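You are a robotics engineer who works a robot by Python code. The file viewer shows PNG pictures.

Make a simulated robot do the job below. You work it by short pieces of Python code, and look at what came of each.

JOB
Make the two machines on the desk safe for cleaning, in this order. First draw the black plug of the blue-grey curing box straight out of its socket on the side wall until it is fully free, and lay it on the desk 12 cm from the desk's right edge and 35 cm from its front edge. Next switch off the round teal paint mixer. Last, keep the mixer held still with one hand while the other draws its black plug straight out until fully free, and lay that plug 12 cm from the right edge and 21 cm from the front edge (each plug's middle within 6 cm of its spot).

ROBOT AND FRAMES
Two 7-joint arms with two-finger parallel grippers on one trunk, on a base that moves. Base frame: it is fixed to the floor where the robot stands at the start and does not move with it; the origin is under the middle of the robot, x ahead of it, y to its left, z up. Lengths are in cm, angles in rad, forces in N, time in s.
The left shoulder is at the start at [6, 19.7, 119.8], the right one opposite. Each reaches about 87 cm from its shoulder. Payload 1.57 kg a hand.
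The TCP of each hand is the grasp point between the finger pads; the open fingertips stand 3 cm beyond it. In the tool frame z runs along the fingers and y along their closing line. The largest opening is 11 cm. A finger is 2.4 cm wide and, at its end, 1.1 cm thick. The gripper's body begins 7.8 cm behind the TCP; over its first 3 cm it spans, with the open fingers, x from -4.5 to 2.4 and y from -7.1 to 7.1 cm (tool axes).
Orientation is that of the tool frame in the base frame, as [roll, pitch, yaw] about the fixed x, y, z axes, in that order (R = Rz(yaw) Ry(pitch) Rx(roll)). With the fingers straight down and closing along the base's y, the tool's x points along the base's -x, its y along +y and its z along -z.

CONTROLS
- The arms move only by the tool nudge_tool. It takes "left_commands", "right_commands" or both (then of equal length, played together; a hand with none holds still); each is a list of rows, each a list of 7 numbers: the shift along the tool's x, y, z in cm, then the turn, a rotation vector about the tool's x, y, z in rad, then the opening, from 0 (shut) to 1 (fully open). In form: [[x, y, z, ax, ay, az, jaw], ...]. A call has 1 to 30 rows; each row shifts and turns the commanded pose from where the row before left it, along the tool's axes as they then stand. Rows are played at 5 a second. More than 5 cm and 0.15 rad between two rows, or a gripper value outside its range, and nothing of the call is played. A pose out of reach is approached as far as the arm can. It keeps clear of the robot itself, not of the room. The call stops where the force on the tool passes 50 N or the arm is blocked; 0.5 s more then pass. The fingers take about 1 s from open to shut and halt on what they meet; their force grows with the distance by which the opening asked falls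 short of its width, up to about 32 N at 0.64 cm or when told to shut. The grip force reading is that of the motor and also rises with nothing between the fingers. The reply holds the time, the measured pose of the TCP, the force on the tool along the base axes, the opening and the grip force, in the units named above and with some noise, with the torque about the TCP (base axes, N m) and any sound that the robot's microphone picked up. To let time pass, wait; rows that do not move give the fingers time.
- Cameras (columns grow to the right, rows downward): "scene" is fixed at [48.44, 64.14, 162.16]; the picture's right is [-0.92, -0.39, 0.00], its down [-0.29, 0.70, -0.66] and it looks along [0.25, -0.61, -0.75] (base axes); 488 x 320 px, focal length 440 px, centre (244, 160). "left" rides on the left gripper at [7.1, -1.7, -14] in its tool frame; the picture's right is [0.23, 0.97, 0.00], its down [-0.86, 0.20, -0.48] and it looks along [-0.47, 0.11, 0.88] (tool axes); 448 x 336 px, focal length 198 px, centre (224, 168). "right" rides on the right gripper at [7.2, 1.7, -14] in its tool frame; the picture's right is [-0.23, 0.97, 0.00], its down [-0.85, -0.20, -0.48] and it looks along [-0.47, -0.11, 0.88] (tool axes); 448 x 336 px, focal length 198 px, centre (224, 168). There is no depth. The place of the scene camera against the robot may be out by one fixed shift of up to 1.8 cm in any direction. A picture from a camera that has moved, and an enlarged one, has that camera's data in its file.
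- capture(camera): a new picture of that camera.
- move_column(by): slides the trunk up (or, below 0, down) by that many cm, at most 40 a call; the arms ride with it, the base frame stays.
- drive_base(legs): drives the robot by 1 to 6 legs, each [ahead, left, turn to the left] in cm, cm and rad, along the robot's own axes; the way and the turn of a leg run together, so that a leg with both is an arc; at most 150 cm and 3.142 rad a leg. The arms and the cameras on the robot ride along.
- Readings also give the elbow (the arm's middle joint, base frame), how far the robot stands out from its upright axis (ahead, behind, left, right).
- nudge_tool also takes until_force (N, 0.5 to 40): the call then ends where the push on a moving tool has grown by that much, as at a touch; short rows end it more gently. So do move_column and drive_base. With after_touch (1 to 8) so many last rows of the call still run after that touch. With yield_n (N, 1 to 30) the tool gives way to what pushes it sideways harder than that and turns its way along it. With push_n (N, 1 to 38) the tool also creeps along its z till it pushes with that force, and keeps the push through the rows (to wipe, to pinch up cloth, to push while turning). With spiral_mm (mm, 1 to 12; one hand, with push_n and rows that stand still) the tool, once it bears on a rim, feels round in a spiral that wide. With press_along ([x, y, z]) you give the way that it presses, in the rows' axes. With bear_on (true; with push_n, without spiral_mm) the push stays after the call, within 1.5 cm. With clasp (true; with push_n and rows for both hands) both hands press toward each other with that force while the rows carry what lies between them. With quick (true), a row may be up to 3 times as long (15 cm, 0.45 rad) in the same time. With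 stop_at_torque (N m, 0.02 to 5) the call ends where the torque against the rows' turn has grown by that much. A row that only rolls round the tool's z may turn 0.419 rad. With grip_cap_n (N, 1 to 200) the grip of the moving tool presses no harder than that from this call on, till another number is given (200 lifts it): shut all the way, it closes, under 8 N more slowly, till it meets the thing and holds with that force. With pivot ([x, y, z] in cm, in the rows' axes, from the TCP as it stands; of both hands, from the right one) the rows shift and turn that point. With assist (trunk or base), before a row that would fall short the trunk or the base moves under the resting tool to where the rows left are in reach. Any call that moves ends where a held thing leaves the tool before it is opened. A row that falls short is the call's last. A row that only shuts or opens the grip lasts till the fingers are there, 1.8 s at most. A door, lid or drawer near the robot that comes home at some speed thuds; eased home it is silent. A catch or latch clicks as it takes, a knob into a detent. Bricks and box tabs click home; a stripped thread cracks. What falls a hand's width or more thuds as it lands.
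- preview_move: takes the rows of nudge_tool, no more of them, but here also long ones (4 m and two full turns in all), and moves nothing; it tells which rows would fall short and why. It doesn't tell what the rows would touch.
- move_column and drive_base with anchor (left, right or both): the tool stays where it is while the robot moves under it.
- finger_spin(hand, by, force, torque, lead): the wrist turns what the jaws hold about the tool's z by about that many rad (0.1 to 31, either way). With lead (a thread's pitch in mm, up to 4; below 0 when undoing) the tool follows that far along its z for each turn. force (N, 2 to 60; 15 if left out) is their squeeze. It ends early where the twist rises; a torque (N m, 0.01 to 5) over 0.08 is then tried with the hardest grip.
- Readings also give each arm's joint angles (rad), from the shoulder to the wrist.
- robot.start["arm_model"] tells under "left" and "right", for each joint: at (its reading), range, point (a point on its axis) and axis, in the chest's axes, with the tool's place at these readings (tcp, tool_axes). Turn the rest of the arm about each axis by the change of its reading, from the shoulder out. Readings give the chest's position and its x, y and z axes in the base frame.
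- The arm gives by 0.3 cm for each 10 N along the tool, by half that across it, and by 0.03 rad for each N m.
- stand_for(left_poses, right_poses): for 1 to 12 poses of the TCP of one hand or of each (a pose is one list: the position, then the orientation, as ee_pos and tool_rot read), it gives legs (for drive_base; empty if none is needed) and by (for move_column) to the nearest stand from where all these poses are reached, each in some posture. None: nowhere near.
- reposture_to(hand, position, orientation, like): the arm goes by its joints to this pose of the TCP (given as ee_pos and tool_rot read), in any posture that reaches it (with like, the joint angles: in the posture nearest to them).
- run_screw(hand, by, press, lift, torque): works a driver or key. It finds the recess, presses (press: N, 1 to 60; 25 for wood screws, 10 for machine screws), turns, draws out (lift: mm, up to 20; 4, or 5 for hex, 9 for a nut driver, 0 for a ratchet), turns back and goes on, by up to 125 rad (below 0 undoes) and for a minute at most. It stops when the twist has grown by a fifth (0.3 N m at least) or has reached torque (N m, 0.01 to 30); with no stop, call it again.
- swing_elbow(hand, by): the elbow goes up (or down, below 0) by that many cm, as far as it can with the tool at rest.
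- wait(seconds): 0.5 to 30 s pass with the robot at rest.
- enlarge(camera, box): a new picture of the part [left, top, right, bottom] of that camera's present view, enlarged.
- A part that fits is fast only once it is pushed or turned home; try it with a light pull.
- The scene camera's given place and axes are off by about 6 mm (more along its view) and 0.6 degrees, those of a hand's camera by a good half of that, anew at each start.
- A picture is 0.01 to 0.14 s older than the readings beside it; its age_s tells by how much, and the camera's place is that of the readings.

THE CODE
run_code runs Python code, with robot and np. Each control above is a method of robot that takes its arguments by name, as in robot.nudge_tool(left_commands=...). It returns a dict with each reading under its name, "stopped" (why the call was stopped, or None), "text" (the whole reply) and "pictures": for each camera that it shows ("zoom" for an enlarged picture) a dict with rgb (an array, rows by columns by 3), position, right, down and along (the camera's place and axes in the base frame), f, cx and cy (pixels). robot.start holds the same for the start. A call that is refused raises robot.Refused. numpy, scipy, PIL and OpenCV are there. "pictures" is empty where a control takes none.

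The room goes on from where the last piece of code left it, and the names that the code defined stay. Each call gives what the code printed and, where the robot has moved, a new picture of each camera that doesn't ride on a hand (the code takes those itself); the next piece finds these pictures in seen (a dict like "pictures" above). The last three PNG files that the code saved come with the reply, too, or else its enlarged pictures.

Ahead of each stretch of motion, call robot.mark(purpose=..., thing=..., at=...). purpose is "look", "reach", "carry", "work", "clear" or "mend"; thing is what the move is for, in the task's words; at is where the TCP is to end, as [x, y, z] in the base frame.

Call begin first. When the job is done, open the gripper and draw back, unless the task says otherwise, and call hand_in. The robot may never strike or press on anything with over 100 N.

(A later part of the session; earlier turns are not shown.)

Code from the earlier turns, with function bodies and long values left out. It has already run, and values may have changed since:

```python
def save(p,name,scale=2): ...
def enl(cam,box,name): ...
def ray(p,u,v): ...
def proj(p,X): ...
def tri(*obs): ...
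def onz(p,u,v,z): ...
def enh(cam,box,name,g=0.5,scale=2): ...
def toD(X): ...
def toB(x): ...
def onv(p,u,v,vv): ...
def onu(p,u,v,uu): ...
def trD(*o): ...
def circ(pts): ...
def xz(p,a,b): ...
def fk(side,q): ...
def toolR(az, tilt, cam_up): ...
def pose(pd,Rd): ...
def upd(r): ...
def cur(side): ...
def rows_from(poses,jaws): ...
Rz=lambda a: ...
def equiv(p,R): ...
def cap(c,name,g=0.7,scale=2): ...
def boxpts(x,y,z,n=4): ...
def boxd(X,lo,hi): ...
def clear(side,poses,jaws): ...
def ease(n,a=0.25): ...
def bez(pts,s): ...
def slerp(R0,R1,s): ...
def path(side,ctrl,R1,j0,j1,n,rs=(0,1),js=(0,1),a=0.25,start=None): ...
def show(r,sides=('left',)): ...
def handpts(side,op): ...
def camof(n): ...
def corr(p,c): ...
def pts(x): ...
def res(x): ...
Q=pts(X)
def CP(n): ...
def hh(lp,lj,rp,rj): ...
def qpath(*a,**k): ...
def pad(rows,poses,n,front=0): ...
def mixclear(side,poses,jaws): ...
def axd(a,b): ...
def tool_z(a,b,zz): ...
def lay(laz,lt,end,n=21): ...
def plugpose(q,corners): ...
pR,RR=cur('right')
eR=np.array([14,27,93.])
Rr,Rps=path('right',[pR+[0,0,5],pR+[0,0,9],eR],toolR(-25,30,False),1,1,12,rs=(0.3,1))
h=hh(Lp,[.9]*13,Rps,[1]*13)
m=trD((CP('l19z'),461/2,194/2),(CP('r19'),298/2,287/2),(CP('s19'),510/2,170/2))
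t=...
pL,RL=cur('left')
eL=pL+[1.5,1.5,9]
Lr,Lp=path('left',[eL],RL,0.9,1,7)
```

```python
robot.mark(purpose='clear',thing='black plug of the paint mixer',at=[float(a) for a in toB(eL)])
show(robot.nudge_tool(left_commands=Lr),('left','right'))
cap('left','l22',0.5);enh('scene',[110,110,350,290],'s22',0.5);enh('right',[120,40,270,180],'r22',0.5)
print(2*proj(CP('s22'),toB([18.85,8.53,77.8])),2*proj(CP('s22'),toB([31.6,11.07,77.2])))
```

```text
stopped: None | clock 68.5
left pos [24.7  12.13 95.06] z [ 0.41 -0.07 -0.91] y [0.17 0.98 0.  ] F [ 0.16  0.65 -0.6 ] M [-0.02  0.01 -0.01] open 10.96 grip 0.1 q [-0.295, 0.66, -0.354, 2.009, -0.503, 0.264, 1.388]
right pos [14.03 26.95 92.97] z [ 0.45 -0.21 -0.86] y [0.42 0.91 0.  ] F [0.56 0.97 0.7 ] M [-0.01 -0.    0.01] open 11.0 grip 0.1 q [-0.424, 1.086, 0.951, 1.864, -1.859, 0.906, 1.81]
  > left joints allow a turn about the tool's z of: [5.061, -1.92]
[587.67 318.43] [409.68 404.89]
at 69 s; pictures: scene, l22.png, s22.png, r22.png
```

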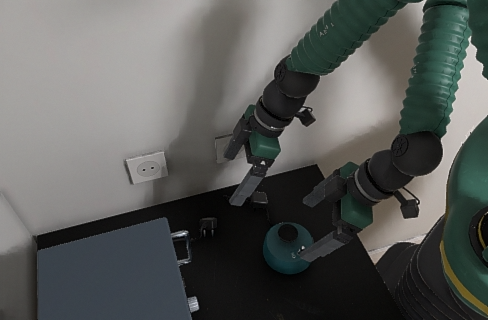

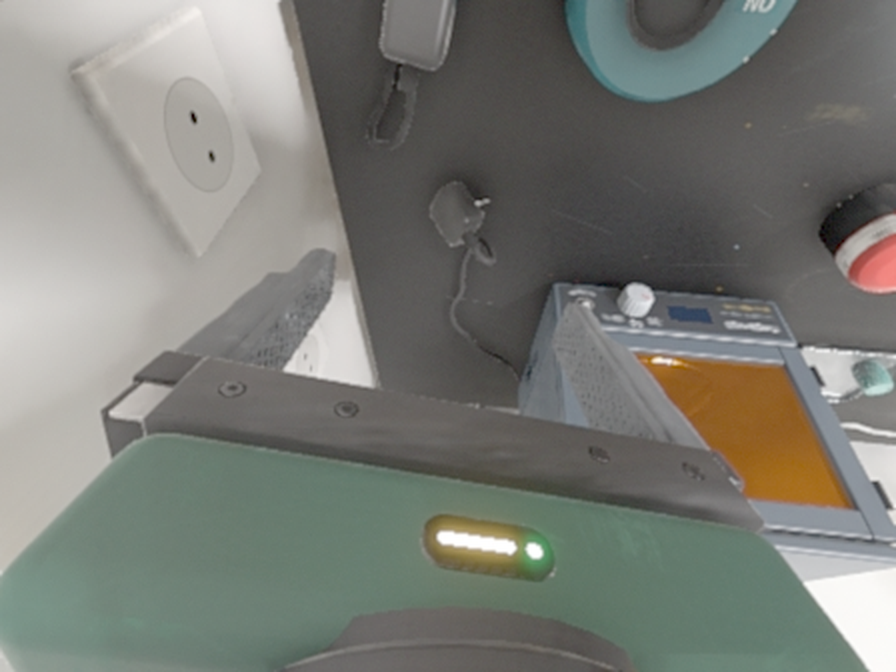

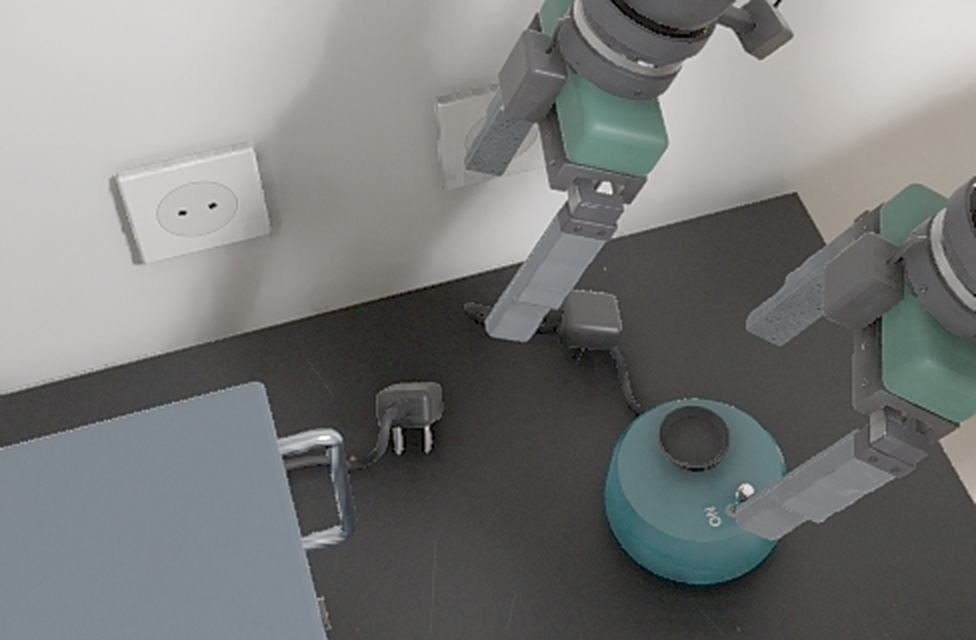

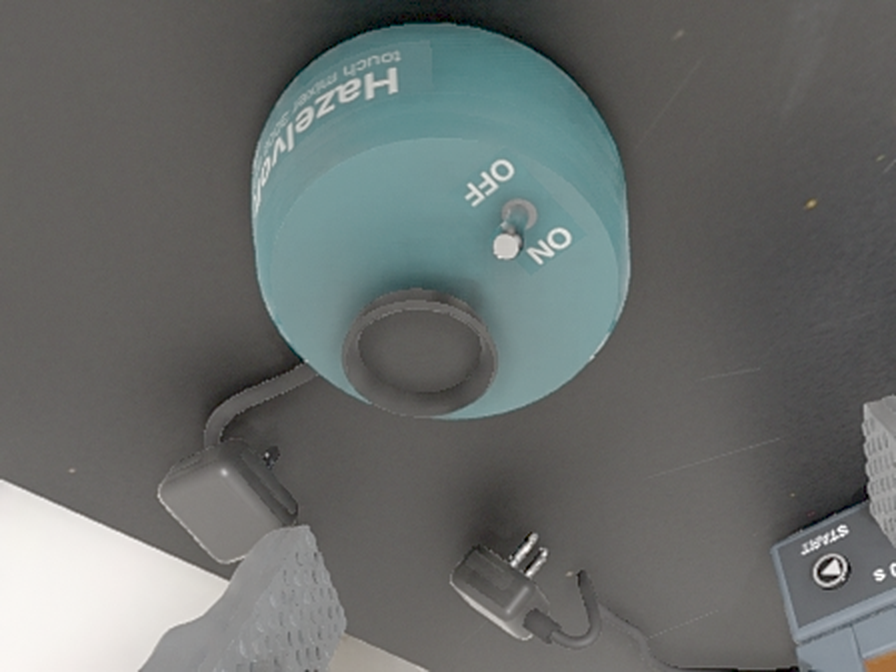

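Request:
hand_in()

```text
Handed in.
```

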